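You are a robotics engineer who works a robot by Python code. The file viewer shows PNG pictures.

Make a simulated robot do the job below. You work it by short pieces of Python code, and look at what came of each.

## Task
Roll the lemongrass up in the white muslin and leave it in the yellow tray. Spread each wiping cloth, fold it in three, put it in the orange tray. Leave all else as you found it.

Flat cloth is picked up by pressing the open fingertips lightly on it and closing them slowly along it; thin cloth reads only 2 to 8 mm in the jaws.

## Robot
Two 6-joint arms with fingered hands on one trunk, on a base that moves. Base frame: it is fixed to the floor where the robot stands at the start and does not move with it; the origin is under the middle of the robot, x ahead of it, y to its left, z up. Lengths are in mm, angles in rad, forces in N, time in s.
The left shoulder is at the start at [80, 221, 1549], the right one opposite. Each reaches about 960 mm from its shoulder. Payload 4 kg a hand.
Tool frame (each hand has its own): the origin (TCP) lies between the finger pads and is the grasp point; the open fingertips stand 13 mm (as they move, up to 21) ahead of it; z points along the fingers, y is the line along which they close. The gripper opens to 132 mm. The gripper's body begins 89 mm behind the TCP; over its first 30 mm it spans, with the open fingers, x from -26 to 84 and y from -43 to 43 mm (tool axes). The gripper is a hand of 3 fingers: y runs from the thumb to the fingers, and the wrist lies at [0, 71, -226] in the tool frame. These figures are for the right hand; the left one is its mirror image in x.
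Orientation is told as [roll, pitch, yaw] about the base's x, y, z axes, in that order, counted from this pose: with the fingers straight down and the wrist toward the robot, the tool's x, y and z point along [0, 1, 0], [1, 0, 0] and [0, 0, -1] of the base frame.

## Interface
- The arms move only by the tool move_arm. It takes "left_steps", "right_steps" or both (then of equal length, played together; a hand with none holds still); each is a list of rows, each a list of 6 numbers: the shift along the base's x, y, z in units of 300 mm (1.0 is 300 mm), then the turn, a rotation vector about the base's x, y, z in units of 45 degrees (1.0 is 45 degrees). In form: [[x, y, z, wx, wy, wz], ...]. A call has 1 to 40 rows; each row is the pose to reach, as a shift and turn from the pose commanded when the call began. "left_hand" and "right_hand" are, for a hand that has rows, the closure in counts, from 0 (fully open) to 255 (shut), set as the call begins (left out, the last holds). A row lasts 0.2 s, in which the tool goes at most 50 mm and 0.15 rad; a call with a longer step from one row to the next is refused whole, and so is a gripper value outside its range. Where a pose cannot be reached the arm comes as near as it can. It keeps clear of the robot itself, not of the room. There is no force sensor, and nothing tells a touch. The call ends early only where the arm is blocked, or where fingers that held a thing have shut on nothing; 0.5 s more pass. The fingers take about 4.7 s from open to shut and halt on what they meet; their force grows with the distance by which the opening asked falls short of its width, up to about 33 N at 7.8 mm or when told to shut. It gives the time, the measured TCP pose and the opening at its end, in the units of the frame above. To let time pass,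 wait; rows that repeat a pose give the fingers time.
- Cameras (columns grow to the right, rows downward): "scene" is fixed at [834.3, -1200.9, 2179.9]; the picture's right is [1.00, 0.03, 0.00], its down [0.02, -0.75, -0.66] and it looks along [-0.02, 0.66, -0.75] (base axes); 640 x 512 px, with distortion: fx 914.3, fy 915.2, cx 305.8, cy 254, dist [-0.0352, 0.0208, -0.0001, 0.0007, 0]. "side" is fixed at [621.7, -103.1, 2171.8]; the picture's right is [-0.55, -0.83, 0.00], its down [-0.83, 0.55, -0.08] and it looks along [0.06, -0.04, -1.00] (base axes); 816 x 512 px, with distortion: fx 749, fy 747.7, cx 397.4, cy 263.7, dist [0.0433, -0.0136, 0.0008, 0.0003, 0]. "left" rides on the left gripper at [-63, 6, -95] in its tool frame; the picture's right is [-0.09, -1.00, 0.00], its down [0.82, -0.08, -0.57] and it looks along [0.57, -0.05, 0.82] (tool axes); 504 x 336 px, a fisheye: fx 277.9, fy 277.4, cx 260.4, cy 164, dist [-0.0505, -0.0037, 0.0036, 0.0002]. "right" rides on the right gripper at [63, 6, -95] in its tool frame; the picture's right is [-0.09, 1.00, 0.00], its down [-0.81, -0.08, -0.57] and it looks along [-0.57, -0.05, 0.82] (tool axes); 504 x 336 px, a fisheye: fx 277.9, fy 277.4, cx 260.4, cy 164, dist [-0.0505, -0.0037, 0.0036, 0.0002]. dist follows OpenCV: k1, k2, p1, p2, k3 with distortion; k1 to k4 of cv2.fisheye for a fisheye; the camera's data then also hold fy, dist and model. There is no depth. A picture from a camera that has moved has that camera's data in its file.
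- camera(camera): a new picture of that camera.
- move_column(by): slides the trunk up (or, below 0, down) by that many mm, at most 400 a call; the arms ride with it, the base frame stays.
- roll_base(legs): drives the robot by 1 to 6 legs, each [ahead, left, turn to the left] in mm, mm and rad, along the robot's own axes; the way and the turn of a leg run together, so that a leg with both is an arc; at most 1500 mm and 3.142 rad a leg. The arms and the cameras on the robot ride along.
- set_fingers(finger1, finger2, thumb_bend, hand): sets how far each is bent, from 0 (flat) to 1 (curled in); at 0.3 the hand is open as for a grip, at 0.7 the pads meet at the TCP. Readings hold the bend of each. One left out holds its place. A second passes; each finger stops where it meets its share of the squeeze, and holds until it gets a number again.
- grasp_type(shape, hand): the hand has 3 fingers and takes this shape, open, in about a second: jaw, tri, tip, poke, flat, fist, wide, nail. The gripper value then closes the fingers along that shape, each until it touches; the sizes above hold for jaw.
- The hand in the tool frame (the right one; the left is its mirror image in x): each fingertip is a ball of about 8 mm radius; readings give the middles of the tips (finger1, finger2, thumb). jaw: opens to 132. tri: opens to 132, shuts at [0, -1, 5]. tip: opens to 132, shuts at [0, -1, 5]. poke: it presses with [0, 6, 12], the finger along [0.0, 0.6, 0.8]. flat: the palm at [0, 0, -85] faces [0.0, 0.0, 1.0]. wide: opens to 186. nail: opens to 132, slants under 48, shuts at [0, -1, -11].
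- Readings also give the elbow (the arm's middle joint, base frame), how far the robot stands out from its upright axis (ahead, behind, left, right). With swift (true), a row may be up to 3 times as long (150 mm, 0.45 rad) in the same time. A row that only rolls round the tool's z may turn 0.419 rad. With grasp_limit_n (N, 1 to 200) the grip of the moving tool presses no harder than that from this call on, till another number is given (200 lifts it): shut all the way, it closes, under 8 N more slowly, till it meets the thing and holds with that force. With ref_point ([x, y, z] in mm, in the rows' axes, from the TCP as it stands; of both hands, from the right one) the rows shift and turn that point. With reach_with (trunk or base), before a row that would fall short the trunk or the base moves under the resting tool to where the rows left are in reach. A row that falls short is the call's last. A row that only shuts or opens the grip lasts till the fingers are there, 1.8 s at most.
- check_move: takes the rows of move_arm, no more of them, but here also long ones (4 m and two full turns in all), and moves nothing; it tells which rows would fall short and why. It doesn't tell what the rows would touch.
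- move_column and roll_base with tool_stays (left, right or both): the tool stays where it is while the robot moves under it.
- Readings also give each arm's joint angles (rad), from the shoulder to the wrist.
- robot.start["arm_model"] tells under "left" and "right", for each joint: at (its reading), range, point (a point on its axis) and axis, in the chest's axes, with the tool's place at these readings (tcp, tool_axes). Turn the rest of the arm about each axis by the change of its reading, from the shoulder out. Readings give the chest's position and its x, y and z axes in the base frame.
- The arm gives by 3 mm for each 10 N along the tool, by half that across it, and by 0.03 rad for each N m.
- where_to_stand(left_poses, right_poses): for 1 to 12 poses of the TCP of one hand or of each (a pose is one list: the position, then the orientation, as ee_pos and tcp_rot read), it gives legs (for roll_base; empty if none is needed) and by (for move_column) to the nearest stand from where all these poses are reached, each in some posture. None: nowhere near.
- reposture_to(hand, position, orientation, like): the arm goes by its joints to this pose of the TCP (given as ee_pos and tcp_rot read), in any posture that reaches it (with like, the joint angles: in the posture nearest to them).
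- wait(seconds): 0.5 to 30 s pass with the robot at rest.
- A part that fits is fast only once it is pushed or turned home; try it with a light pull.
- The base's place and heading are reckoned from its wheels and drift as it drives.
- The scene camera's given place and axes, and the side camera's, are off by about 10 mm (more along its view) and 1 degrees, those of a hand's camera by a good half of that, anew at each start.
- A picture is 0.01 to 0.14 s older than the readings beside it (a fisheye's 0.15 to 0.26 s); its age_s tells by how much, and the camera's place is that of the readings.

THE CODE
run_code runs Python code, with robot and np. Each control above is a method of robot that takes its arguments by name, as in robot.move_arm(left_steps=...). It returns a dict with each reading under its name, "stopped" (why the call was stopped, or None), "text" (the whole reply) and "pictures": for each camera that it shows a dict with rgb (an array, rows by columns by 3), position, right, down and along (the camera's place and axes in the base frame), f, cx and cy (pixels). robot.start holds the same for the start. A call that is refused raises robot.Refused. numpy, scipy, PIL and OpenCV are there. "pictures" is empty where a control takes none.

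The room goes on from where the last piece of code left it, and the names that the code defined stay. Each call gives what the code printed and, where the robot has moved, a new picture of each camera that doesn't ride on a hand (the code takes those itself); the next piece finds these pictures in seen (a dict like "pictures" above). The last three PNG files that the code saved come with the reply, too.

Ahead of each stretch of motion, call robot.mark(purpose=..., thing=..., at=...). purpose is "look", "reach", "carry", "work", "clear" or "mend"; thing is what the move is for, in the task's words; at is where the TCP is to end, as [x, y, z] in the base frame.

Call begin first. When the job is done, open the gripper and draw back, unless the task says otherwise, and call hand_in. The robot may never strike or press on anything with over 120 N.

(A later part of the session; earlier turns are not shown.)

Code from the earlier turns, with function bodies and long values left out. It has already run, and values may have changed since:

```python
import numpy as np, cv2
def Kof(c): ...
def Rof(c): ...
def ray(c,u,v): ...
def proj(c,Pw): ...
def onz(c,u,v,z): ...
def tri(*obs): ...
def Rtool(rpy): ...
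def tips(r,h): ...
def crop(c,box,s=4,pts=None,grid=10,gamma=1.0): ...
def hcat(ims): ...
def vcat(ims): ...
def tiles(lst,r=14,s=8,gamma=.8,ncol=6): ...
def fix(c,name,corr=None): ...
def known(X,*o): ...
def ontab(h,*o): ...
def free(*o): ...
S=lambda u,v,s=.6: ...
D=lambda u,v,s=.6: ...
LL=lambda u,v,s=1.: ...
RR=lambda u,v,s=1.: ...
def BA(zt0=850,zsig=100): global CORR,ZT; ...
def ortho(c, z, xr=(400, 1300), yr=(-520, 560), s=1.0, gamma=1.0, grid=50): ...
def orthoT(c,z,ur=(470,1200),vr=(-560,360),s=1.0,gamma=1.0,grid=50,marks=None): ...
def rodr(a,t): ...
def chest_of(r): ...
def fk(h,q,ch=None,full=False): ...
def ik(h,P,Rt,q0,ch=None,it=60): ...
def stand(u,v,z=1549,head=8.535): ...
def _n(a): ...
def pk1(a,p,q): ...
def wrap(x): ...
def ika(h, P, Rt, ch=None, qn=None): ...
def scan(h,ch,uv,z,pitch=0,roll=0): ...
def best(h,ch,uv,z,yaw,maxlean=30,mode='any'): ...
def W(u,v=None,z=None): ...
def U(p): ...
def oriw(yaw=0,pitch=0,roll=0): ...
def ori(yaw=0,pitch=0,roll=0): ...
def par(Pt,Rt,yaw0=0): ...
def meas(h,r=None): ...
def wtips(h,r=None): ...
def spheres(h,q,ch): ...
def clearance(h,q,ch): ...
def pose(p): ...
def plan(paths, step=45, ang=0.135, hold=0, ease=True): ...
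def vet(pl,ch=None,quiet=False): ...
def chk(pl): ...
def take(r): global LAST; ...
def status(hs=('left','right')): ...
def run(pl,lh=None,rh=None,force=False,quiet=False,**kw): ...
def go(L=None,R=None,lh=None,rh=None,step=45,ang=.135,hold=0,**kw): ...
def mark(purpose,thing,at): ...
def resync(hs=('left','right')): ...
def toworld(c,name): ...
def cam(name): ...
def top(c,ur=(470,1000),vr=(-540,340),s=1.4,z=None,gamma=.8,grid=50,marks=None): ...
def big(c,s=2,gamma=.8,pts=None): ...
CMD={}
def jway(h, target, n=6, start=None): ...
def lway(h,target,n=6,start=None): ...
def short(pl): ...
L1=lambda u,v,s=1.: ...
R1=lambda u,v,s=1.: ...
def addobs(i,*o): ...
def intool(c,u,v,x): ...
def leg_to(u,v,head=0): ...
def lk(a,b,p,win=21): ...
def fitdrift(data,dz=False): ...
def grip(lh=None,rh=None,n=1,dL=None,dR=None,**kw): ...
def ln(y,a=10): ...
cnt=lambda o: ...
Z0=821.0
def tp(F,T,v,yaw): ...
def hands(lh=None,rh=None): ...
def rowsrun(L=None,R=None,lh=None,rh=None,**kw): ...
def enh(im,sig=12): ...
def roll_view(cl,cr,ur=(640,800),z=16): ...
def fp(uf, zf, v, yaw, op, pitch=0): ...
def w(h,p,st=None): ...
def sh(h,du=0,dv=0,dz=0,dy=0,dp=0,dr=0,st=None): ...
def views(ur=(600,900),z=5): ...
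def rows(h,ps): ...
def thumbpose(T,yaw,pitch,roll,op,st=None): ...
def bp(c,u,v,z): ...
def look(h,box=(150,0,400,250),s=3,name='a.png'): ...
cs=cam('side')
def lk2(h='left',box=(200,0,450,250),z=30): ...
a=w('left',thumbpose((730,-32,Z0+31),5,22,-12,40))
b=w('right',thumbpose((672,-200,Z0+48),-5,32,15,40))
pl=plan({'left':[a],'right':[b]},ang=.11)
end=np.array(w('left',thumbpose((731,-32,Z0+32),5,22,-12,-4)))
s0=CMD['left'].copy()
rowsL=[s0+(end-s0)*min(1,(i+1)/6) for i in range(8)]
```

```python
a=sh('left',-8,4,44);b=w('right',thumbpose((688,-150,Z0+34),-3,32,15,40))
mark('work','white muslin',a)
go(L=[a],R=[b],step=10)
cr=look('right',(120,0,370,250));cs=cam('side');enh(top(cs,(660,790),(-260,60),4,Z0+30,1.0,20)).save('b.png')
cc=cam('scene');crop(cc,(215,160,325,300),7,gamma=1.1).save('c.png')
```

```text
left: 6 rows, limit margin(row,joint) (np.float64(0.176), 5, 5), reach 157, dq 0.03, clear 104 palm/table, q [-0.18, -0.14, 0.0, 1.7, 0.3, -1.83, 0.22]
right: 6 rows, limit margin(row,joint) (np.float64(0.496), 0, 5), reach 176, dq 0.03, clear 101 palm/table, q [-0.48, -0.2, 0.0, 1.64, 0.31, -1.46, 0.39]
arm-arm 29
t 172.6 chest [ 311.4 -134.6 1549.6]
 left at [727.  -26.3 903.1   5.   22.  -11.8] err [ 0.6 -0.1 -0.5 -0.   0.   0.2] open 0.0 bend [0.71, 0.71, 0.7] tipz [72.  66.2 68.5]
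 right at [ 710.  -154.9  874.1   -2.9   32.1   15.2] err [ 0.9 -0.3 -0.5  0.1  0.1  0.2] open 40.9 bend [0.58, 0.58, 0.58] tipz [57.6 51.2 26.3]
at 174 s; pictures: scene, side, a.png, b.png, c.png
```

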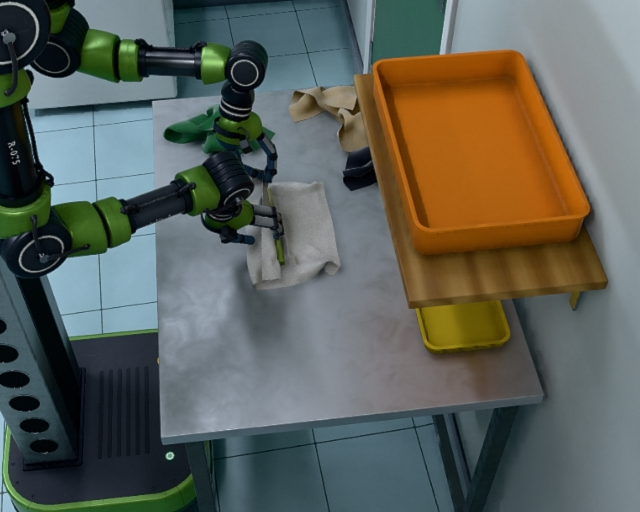

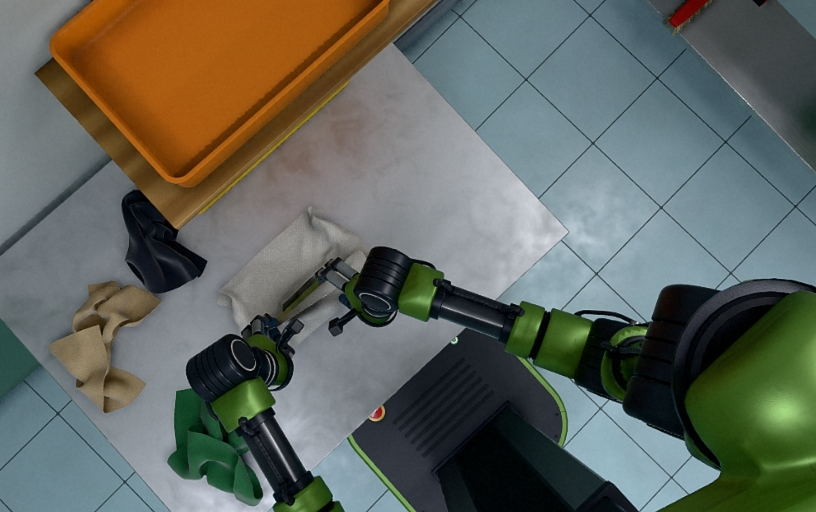

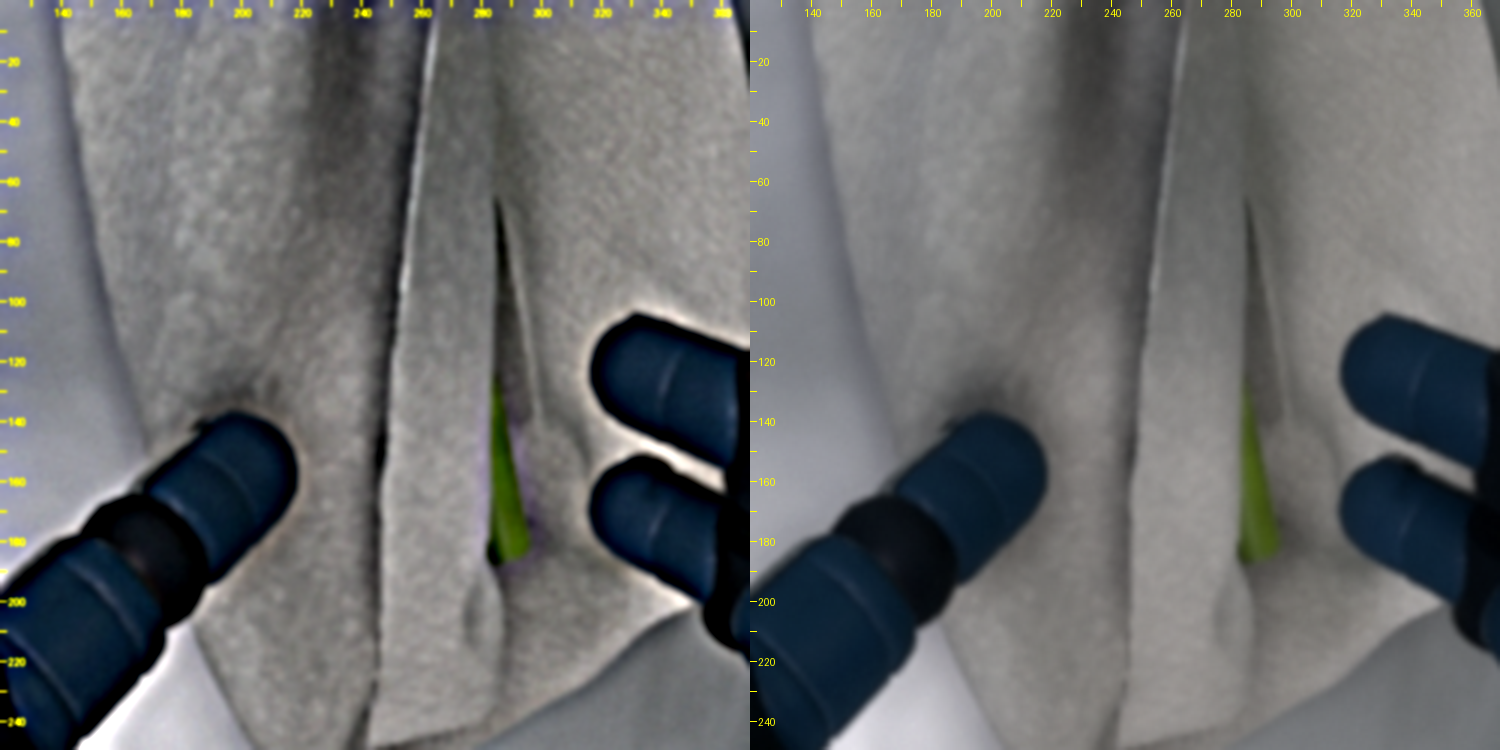

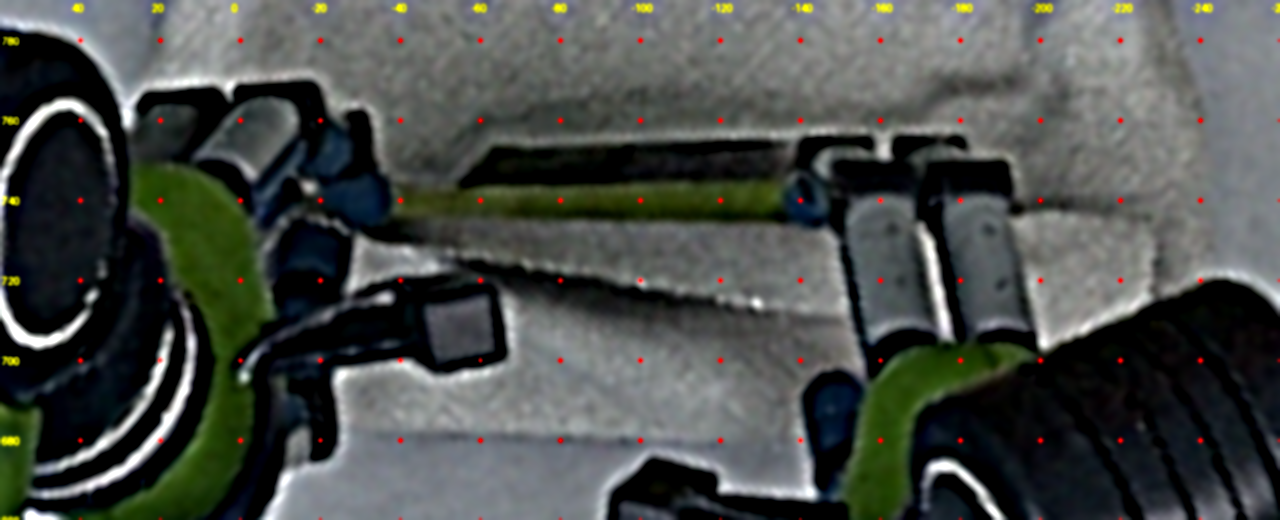

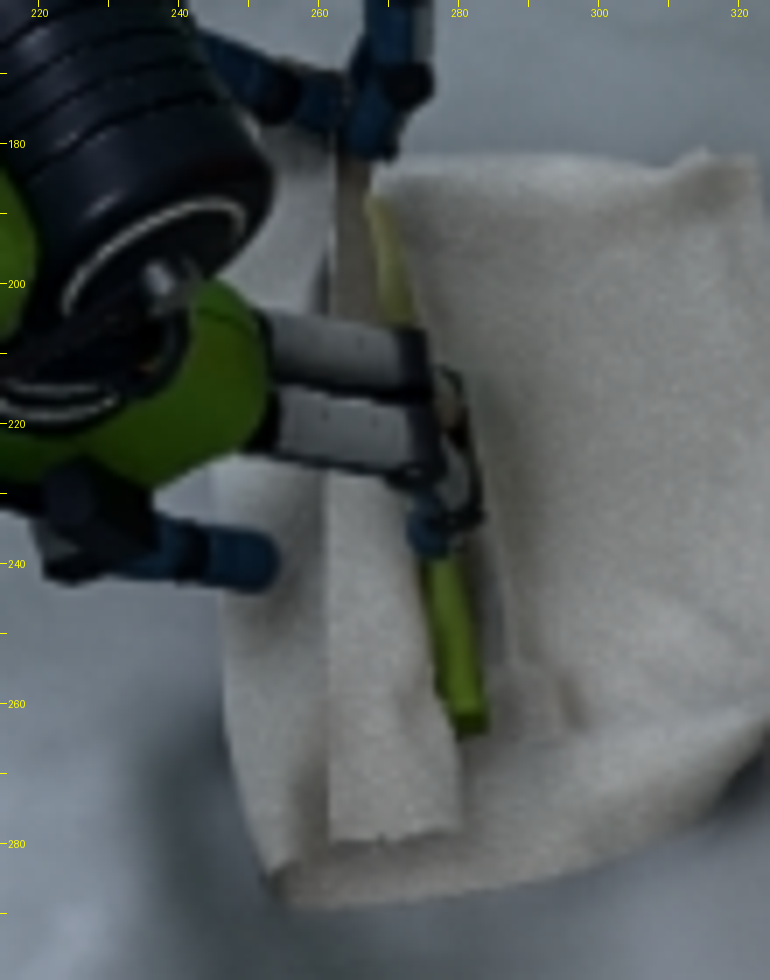

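```python
E1=[(263,10),(258,50),(252,100),(248,140),(246,180),(245,220),(243,246)]
for z in(15,25,35,45,55):
    P=np.array([onz(cr,x,y,Z0+z) for x,y in E1]);print(z,'E',np.round(P[:,:2]).tolist())
print(tri((cr,242.5,248),(cc,261.5,279.5)),cr['position'])
```

```text
15 E [[746.0, -87.0], [738.0, -110.0], [728.0, -137.0], [721.0, -157.0], [714.0, -178.0], [707.0, -202.0], [702.0, -219.0]]
25 E [[740.0, -89.0], [732.0, -111.0], [723.0, -135.0], [716.0, -154.0], [710.0, -174.0], [704.0, -196.0], [699.0, -211.0]]
35 E [[734.0, -92.0], [727.0, -112.0], [718.0, -134.0], [712.0, -151.0], [706.0, -170.0], [701.0, -190.0], [696.0, -204.0]]
45 E [[728.0, -94.0], [721.0, -112.0], [713.0, -133.0], [708.0, -149.0], [703.0, -165.0], [698.0, -184.0], [693.0, -196.0]]
55 E [[722.0, -97.0], [716.0, -113.0], [709.0, -131.0], [704.0, -146.0], [699.0, -161.0], [694.0, -177.0], [690.0, -189.0]]
(array([ 702.3, -226.2,  827.5]), [0.9, 0.9]) [ 663.7 -119.6  969.7]
at 174 s; pictures: none, as the robot has not moved
```

```python
R=[w('right',thumbpose((696,-149,Z0+28),-3,32,15,40),10),w('right',thumbpose((717,-151,Z0+27),-3,30,14,40),10),w('right',thumbpose((730,-172,Z0+27),-3,22,12,40),10)]
L=[sh('left'),sh('left',1,0,-2),sh('left',6,-3,-18)]
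mark('reach','white muslin',R[-1])
go(L=L,R=R)
cr=look('right',(120,0,370,250));cs=cam('side');enh(top(cs,(660,790),(-260,60),4,Z0+30,1.0,20)).save('b.png')
```

```text
left: 6 rows, limit margin(row,joint) (np.float64(0.176), 0, 5), reach 173, dq 0.03, clear 123 palm/table, q [-0.18, -0.12, 0.0, 1.63, 0.3, -1.78, 0.21]
right: 6 rows, limit margin(row,joint) (np.float64(0.337), 5, 5), reach 132, dq 0.07, clear 95 palm/table, q [-0.35, -0.0, 0.0, 1.44, 0.32, -1.67, 0.32]
arm-arm 20
t 175.3 chest [ 312.5 -134.6 1549.6]
 left at [733.2 -29.3 885.7   5.   22.  -11.8] err [ 0.8 -0.   0.1 -0.   0.   0.2] open 0.0 bend [0.71, 0.71, 0.7] tipz [54.6 48.8 51.1]
 right at [ 754.5 -175.5  862.7   -3.2   22.2   12.1] err [ 0.5 -0.  -1.  -0.2  0.2  0.1] open 40.9 bend [0.58, 0.58, 0.58] tipz [41.  35.7 18.8]
at 176 s; pictures: scene, side, a.png, b.png
```

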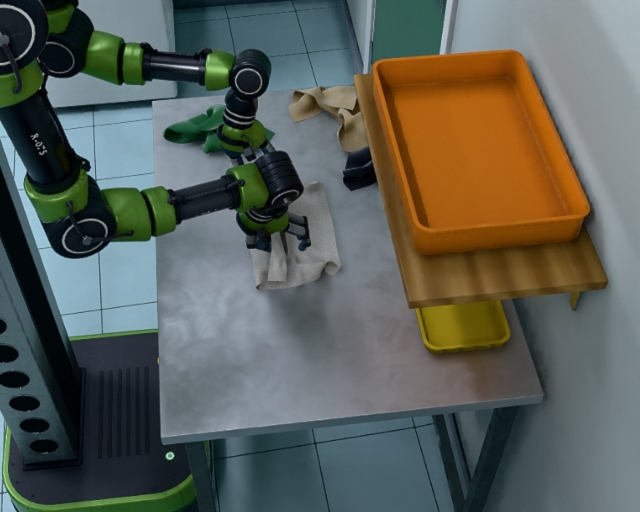

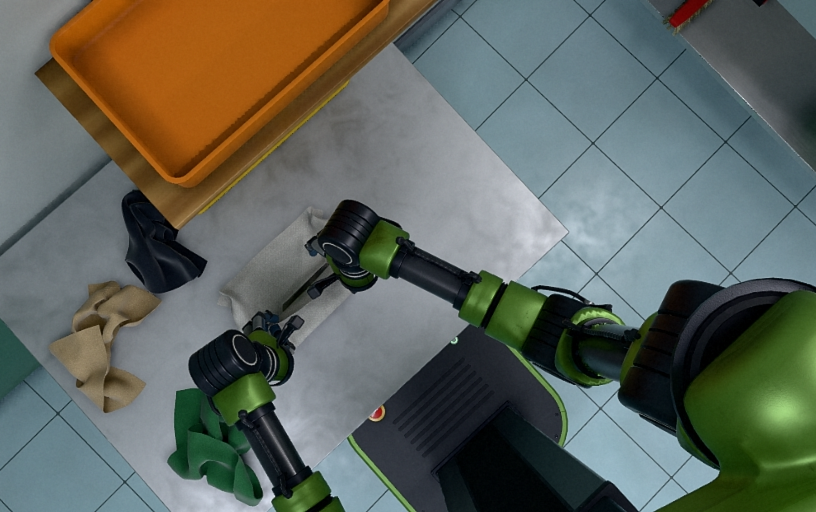

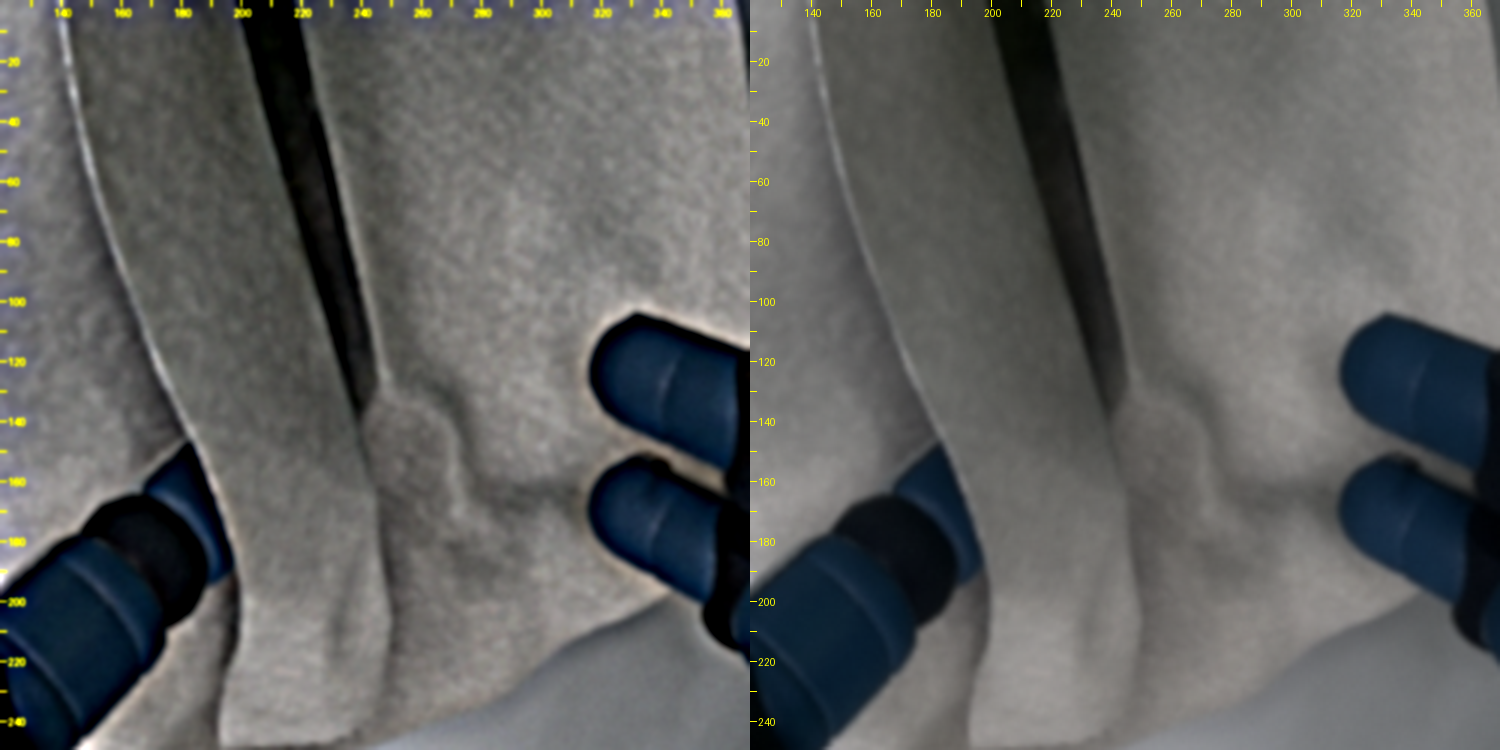

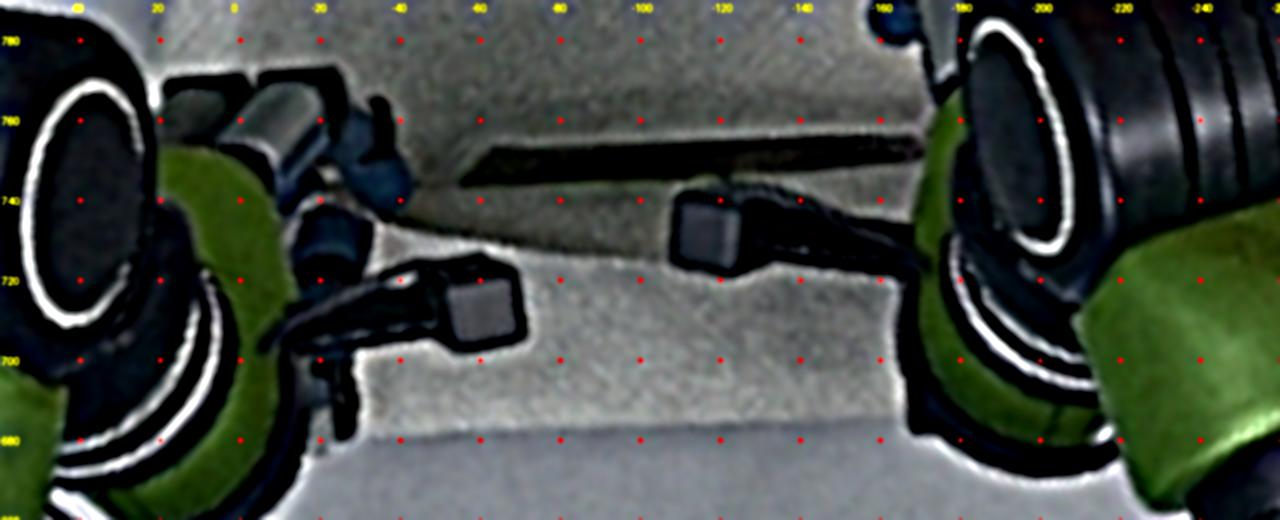

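```python
end=np.array(w('right',thumbpose((733,-174,Z0+35),-3,22,12,-4)))
s0=CMD['right'].copy()
rowsR=[s0+(end-s0)*min(1,(i+1)/6) for i in range(8)]
mark('reach','white muslin',end)
run({'right':np.array(rowsR)},rh=255,grasp_limit_n=20)
print(wtips('right'),wtips('left'))
cl,cr=hands();cs=cam('side');enh(top(cs,(660,790),(-260,60),4,Z0+30,1.0,20)).save('b.png')
cc=cam('scene');crop(cc,(215,160,325,300),7,gamma=1.1).save('c.png')
```

```text
right: 8 rows, limit margin(row,joint) (np.float64(0.337), 0, 5), reach 134, dq 0.01, clear 101 palm/table, q [-0.37, -0.05, 0.0, 1.49, 0.32, -1.67, 0.34]
t 178.0 chest [ 311.7 -134.5 1549.6]
 right at [ 737.4 -175.3  863.2   -3.2   22.2   12.1] err [ 0.8  0.2 -0.6 -0.2  0.2  0.1] open 0.0 bend [0.7, 0.71, 0.7] tipz [33.5 25.7 26.9]
[[ 746.1 -163.4  863.4]
 [ 744.  -185.7  855.6]
 [ 733.1 -174.   856.7]] [[739.9 -41.4 884.7]
 [738.9 -17.9 878.9]
 [730.2 -30.6 881.2]]
at 178 s; pictures: scene, side, a.png, b.png, c.png
```

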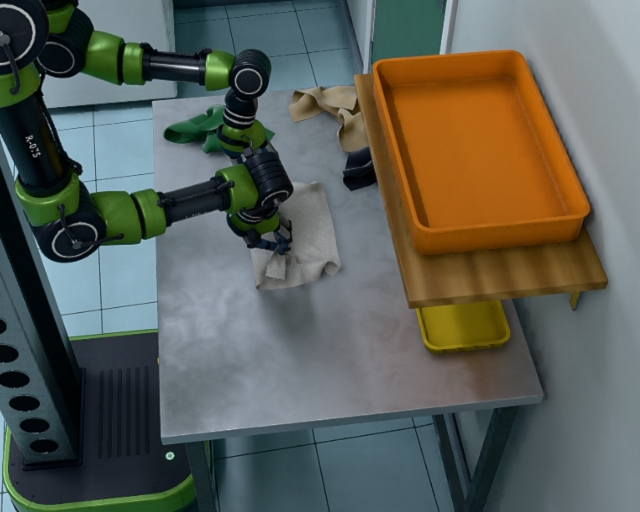

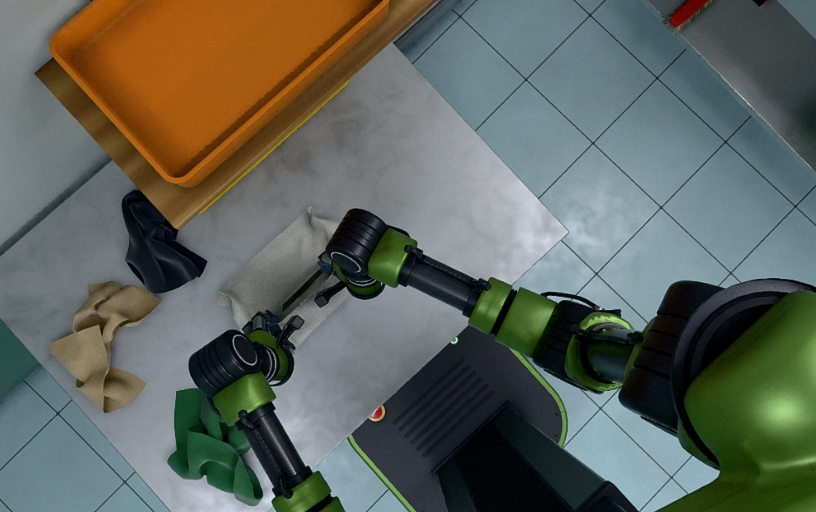

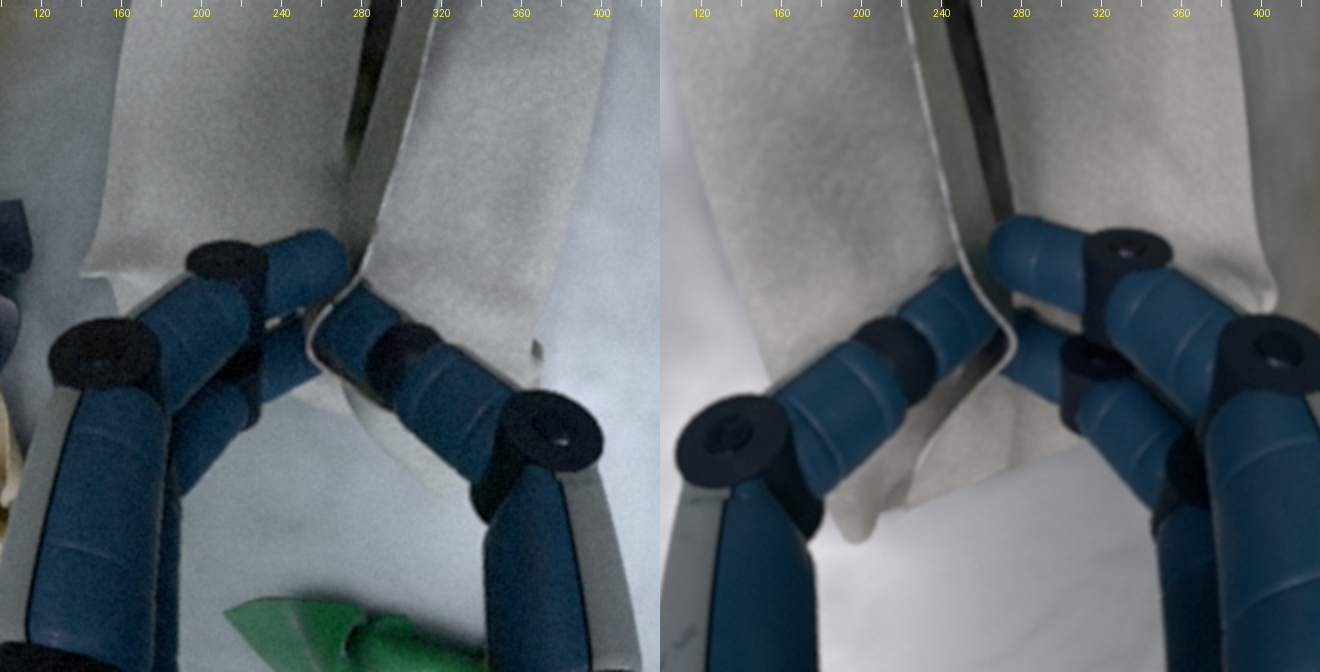

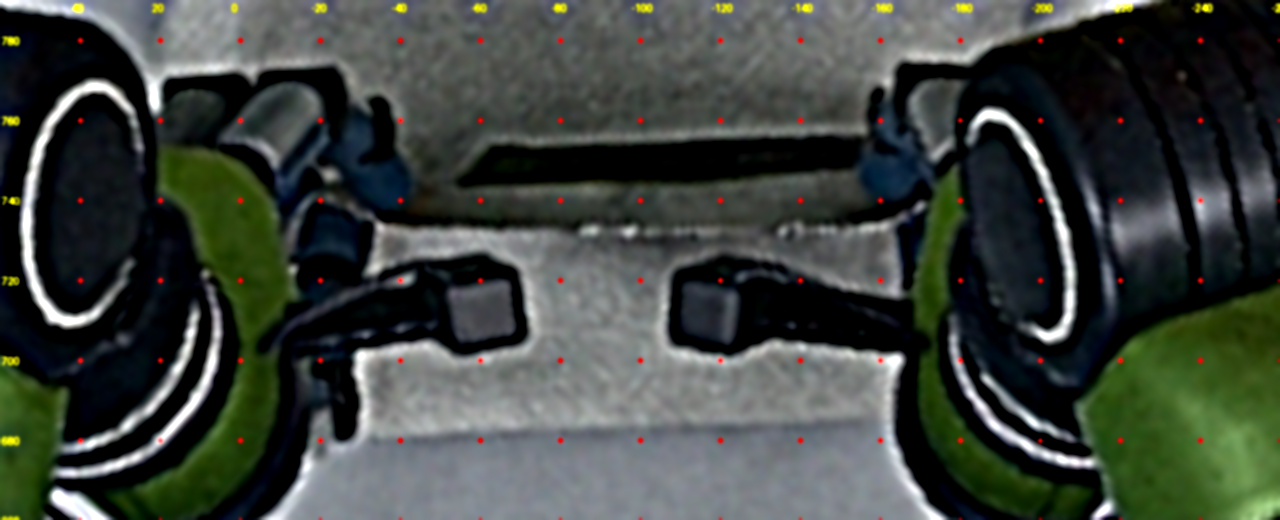

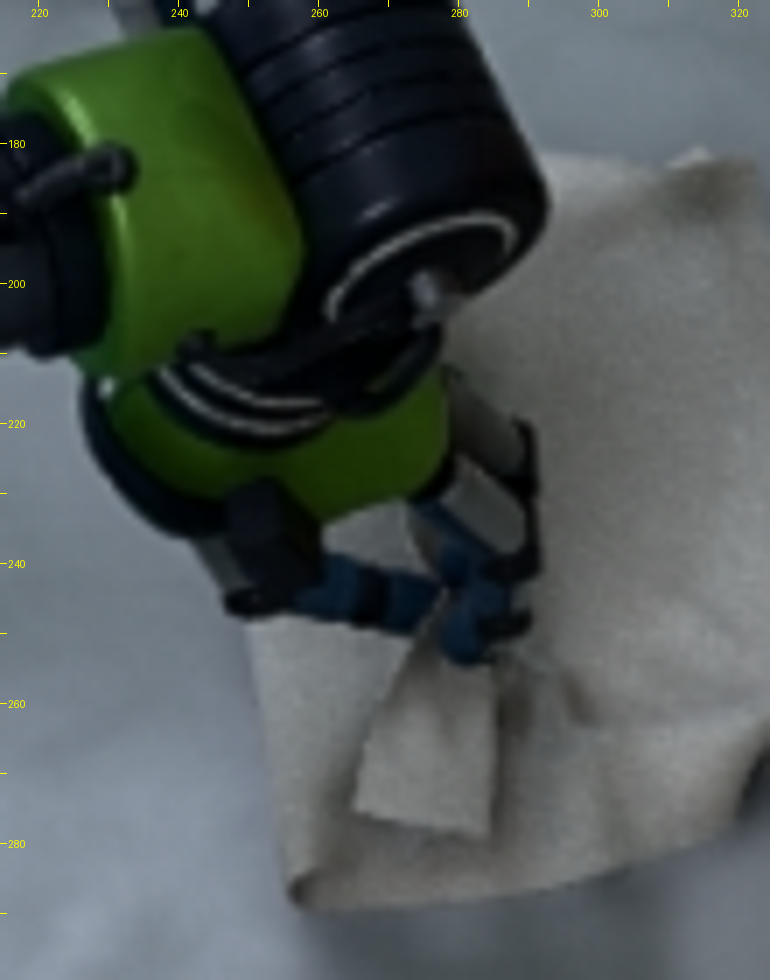

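```python
L=[w('left',thumbpose((748,-30,Z0+48),5,20,-12,-4),10),w('left',thumbpose((764,-29,Z0+25),5,14,-10,-4),10)]
R=[w('right',thumbpose((750,-174,Z0+38),-3,20,12,-4),10),w('right',thumbpose((767,-175,Z0+22),-3,14,10,-4),10)]
mark('work','white muslin',L[-1])
go(L=L,R=R)
def lk3(z=20,ur=(650,870)):
    cl,cr=hands();cs=cam('side');cc=cam('scene')
    hcat([enh(top(cs,ur,(-270,70),3,Z0+z,1.0,20)),crop(cc,(225,160,345,300),5,gamma=1.1)]).save('b.png');return cl,cr,cs,cc
cl,cr,cs,cc=lk3()
```

```text
left: 6 rows, limit margin(row,joint) (np.float64(0.193), 5, 5), reach 105, dq 0.07, clear 82 wrist/shelf, q [-0.17, 0.09, 0.0, 1.31, 0.28, -1.81, 0.2]
right: 6 rows, limit margin(row,joint) (np.float64(0.252), 5, 5), reach 91, dq 0.08, clear 68 wrist/shelf, q [-0.33, 0.15, 0.0, 1.23, 0.32, -1.76, 0.31]
arm-arm 15
t 180.1 chest [ 312.5 -134.5 1549.6]
 left at [768.6 -27.7 851.3   5.1  14.   -9.9] err [ 0.3 -0.2 -0.6  0.1  0.   0.1] open 0.0 bend [0.71, 0.71, 0.7] tipz [18.8 14.  17.1]
 right at [ 771.7 -176.   849.1   -3.1   14.1   10. ] err [ 0.2  0.3 -1.1 -0.1  0.1  0. ] open 0.0 bend [0.71, 0.72, 0.7] tipz [16.7 11.9 14. ]
at 181 s; pictures: scene, side, a.png, b.png
```

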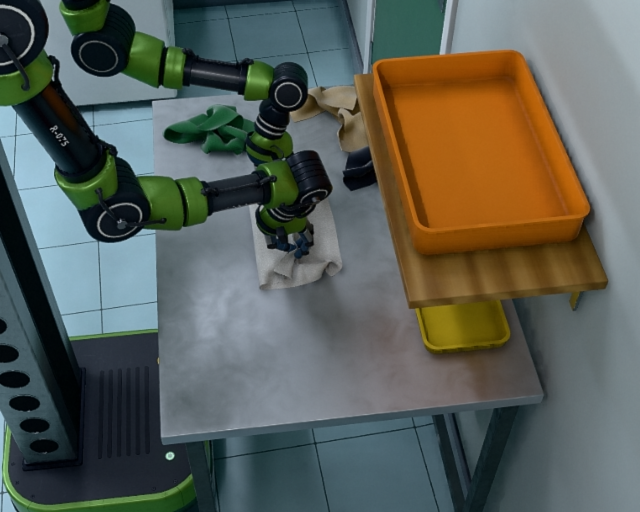

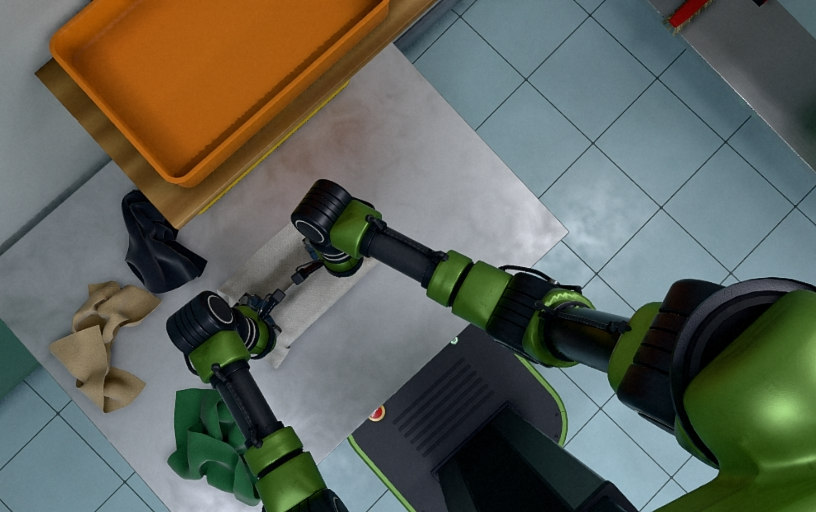

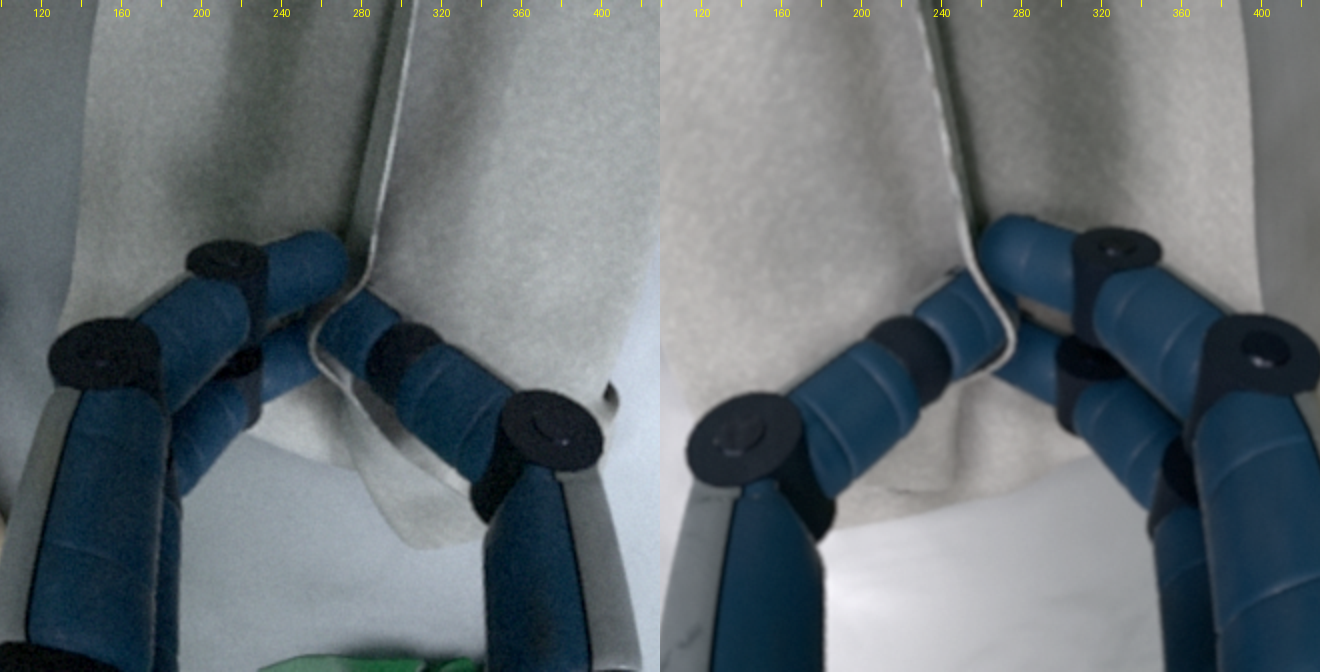

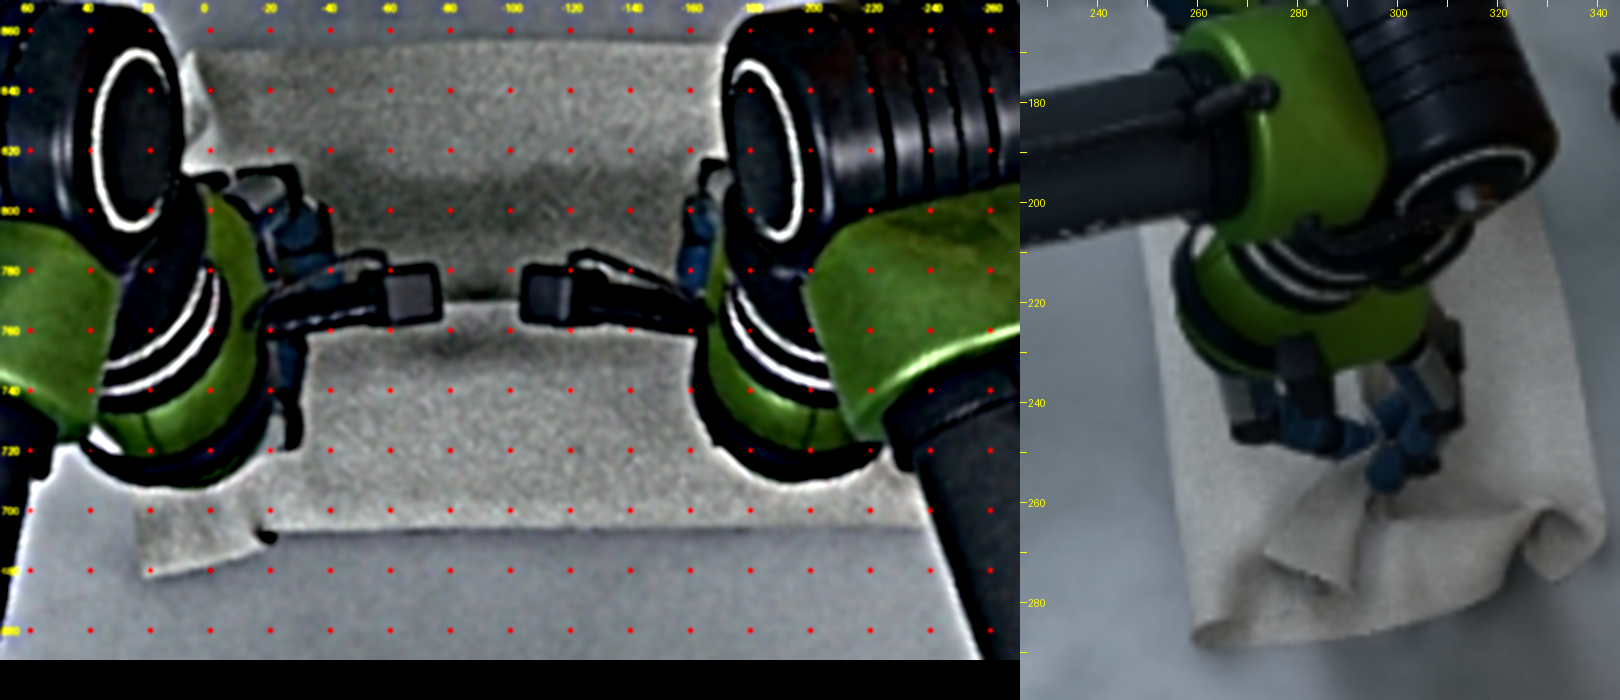

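```python
ops=[-4,2,8,14,20,26,28,28,28,28,28,28,28]
uL=[764,766,768,770,772,773,774,774,774,774,774,774,774]
vL=[-29,-29,-29,-28,-25,-20,-12,-2,9,20,31,42,50]
zL=[25,25,24,23,22,21,20,20,19,18,18,18,20]
uR=[767,769,771,773,775,776,777,777,777,777,777,777,777]
vR=[-175,-175,-175,-176,-179,-184,-191,-200,-210,-220,-230,-240,-248]
zR=[22,22,22,21,21,21,20,20,20,20,20,20,22]
n=len(ops)
PL=np.array([w('left',thumbpose((uL[i],vL[i],Z0+zL[i]),5,14+6*min(1,i/5),-10+6*i/(n-1),ops[i])) for i in range(1,n)])
PR=np.array([w('right',thumbpose((uR[i],vR[i],Z0+zR[i]),-3,14+6*min(1,i/5),10-6*i/(n-1),ops[i])) for i in range(1,n)])
mark('work','white muslin',PL[-1])
run({'left':PL,'right':PR},cnt(28),cnt(28))
cl,cr,cs,cc=lk3()
```

```text
left: 12 rows, limit margin(row,joint) (np.float64(0.209), 0, 5), reach 107, dq 0.02, clear 81 wrist/shelf, q [-0.03, 0.06, 0.0, 1.35, 0.13, -1.76, 0.09]
right: 12 rows, limit margin(row,joint) (np.float64(0.266), 0, 5), reach 92, dq 0.02, clear 63 wrist/shelf, q [-0.21, 0.1, 0.0, 1.32, 0.17, -1.74, 0.23]
arm-arm 12
t 183.9 chest [ 312.4 -134.5 1549.6]
 left at [792.5  52.4 853.1   4.8  19.9  -4. ] err [-0.  -0.2  0.2 -0.2 -0.1 -0. ] open 28.3 bend [0.61, 0.61, 0.61] tipz [26.7 25.1 11. ]
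 right at [ 796.2 -249.7  855.1   -3.1   20.     4.3] err [ 0.4  0.1 -1.1 -0.1  0.   0.3] open 28.1 bend [0.62, 0.61, 0.62] tipz [29.1 26.9 13.7]
at 184 s; pictures: scene, side, a.png, b.png
```

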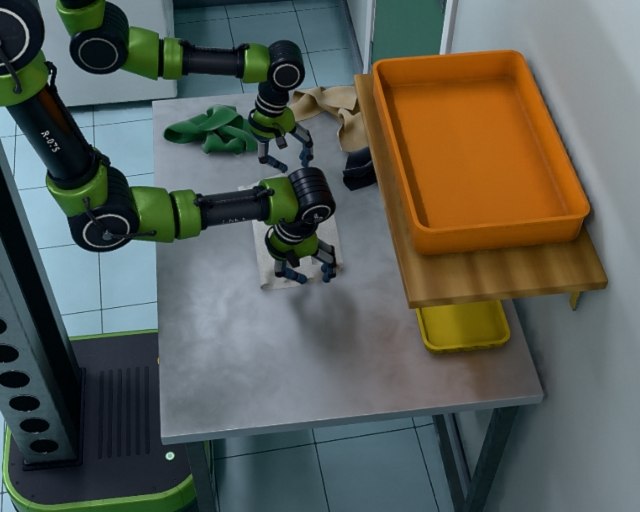

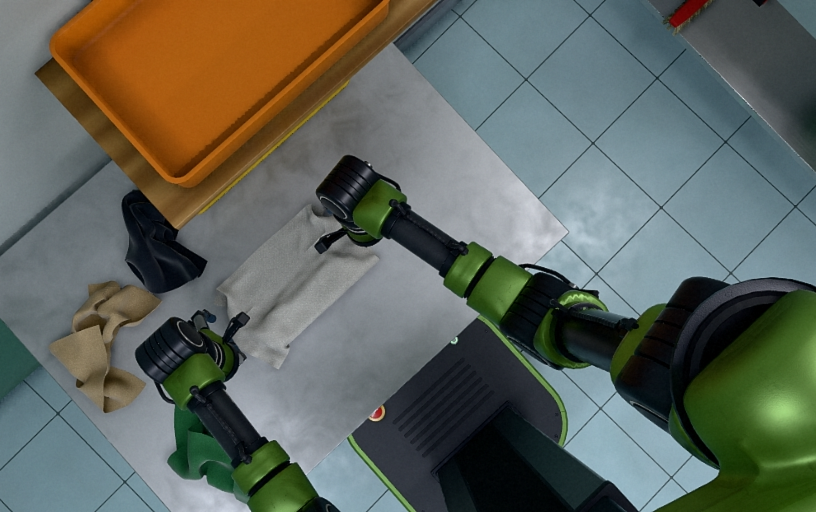

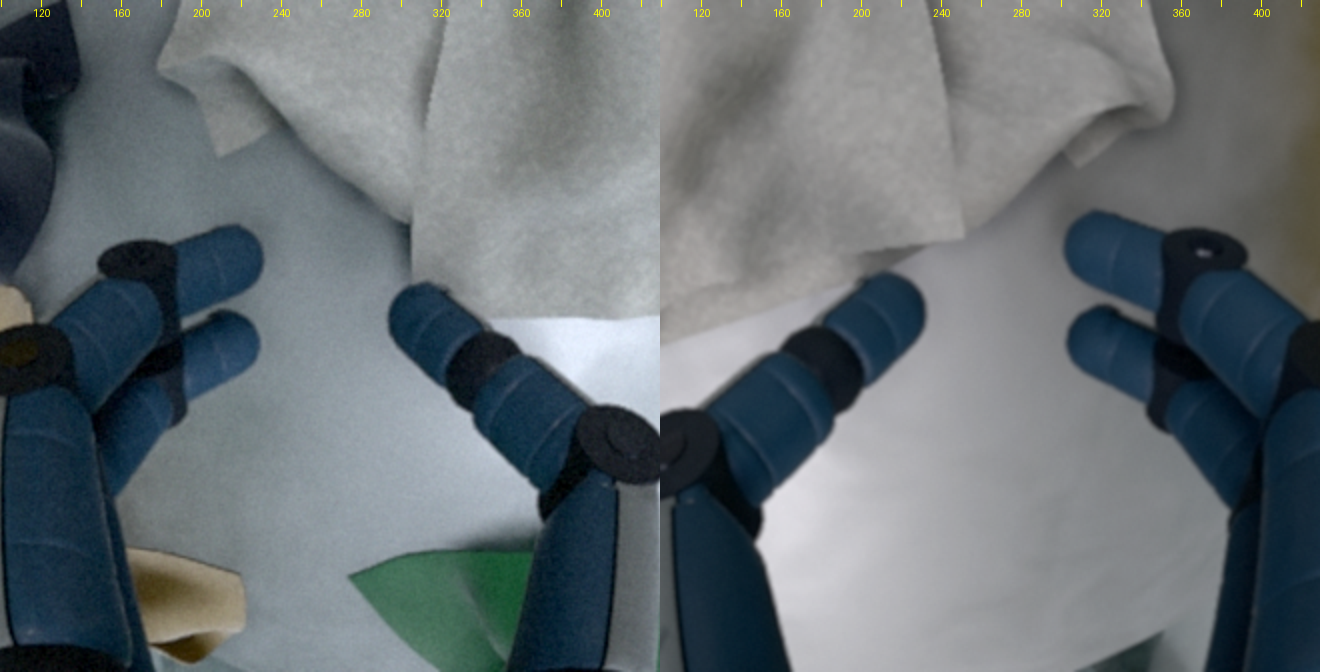

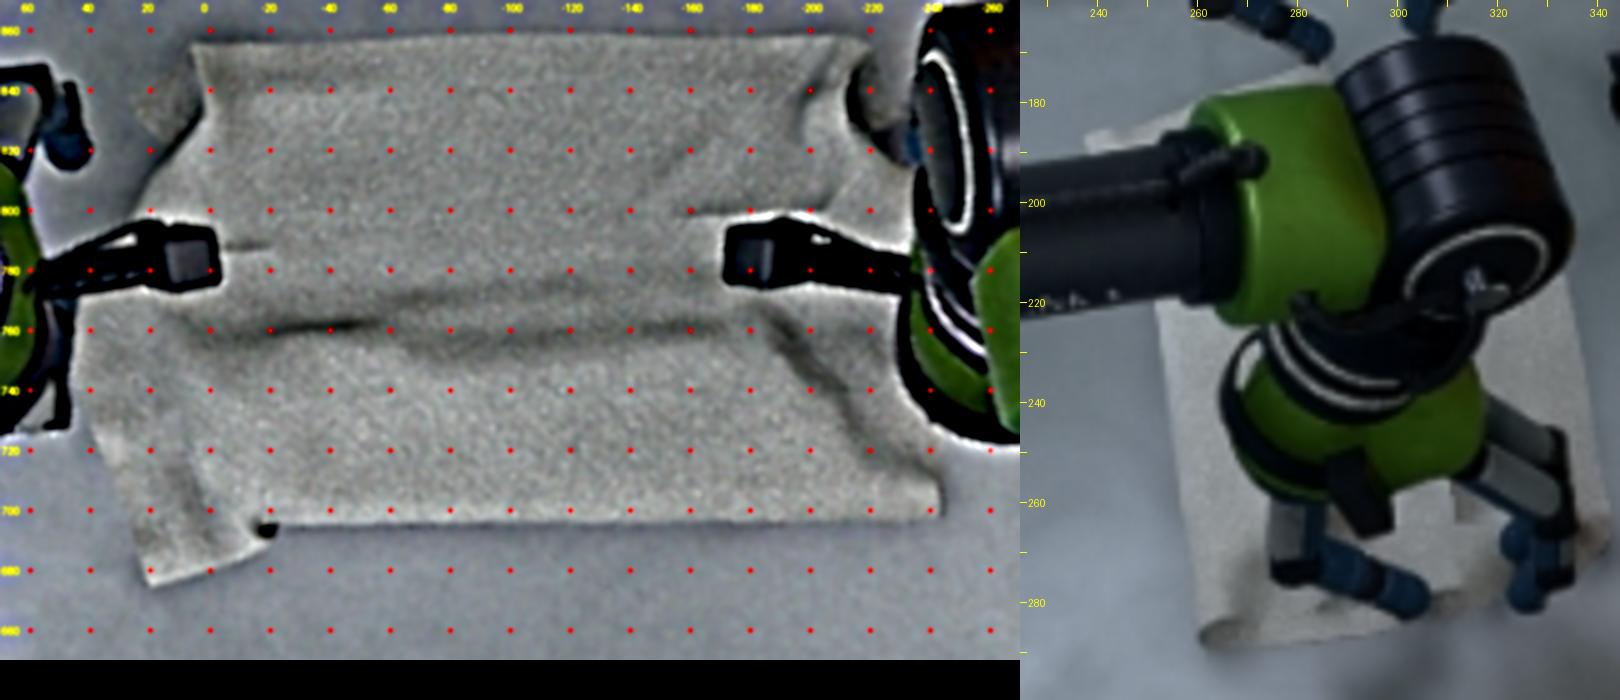

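```python
zs=Z0+23.5+4.5
L=[(785,40,885,25,15,-3),(762,-5,880,70,5,0),w('left',(752,-22,zs+10,90,0,0)),w('left',(751,-22,zs,90,0,0),5)]
R=[(788,-238,885,-25,15,3),(766,-188,880,-70,5,0),w('right',(757,-168,zs+10,-90,0,0)),w('right',(756,-168,zs-.5,-90,0,0),5)]
pl=plan({'left':L,'right':R});ok=vet(pl)
if ok and not short(pl):
    mark('reach','white muslin',L[-1])
    run(pl,cnt(16),cnt(16))
    mark('work','white muslin',sh('left',-50))
    go(L=[sh('left',-50)],R=[sh('right',-52)],step=8)
    cl,cr,cs,cc=lk3(ur=(630,870))
```

```text
left: 14 rows, limit margin(row,joint) (np.float64(0.128), 2, 5), reach 122, dq 0.14, clear 97 palm/table, q [-0.1, -0.01, 0.0, 1.39, 0.71, -1.36, 1.53]
right: 14 rows, limit margin(row,joint) (np.float64(0.193), 1, 5), reach 109, dq 0.13, clear 50 wrist/shelf, q [-0.31, 0.05, 0.0, 1.33, 0.71, -1.23, 1.68]
arm-arm 52
left: 14 rows, limit margin(row,joint) (np.float64(0.128), 2, 5), reach 122, dq 0.14, clear 97 palm/table, q [-0.1, -0.01, 0.0, 1.39, 0.71, -1.36, 1.53]
right: 14 rows, limit margin(row,joint) (np.float64(0.193), 1, 5), reach 109, dq 0.13, clear 50 wrist/shelf, q [-0.31, 0.05, 0.0, 1.33, 0.71, -1.23, 1.68]
arm-arm 52
t 187.1 chest [ 311.2 -134.9 1549.9]
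 left at [751.2 -22.9 851.8  89.8  -0.1  -0.3] err [ 1.4 -0.9  2.7 -0.2 -0.1 -0.3] open 16.3 bend [0.65, 0.65, 0.65] tipz [16.7 16.9 18.2]
 right at [ 755.9 -168.1  850.2  -90.    -0.2   -0. ] err [ 0.9 -0.1  0.4  0.  -0.2 -0. ] open 15.6 bend [0.66, 0.66, 0.66] tipz [15.2 15.4 16.8]
left: 7 rows, limit margin(row,joint) (np.float64(0.645), 0, 5), reach 125, dq 0.02, clear 97 palm/table, q [-0.12, -0.14, 0.0, 1.53, 0.71, -1.36, 1.55]
right: 7 rows, limit margin(row,joint) (np.float64(0.78), 0, 5), reach 112, dq 0.02, clear 98 palm/table, q [-0.35, -0.08, 0.0, 1.47, 0.7, -1.21, 1.73]
arm-arm 52
t 189.1 chest [ 310.3 -134.5 1549.7]
 left at [701.1 -22.  851.1  89.9  -0.   -0.2] err [ 1.3 -0.   2.  -0.1 -0.  -0.2] open 16.8 bend [0.65, 0.65, 0.65] tipz [15.6 16.2 17.8]
 right at [ 704.9 -167.7  851.1  -90.    -0.2   -0.1] err [ 1.9  0.3  1.3  0.  -0.2 -0.1] open 15.6 bend [0.64, 0.67, 0.65] tipz [14.7 17.4 17.7]
at 190 s; pictures: scene, side, a.png, b.png
```

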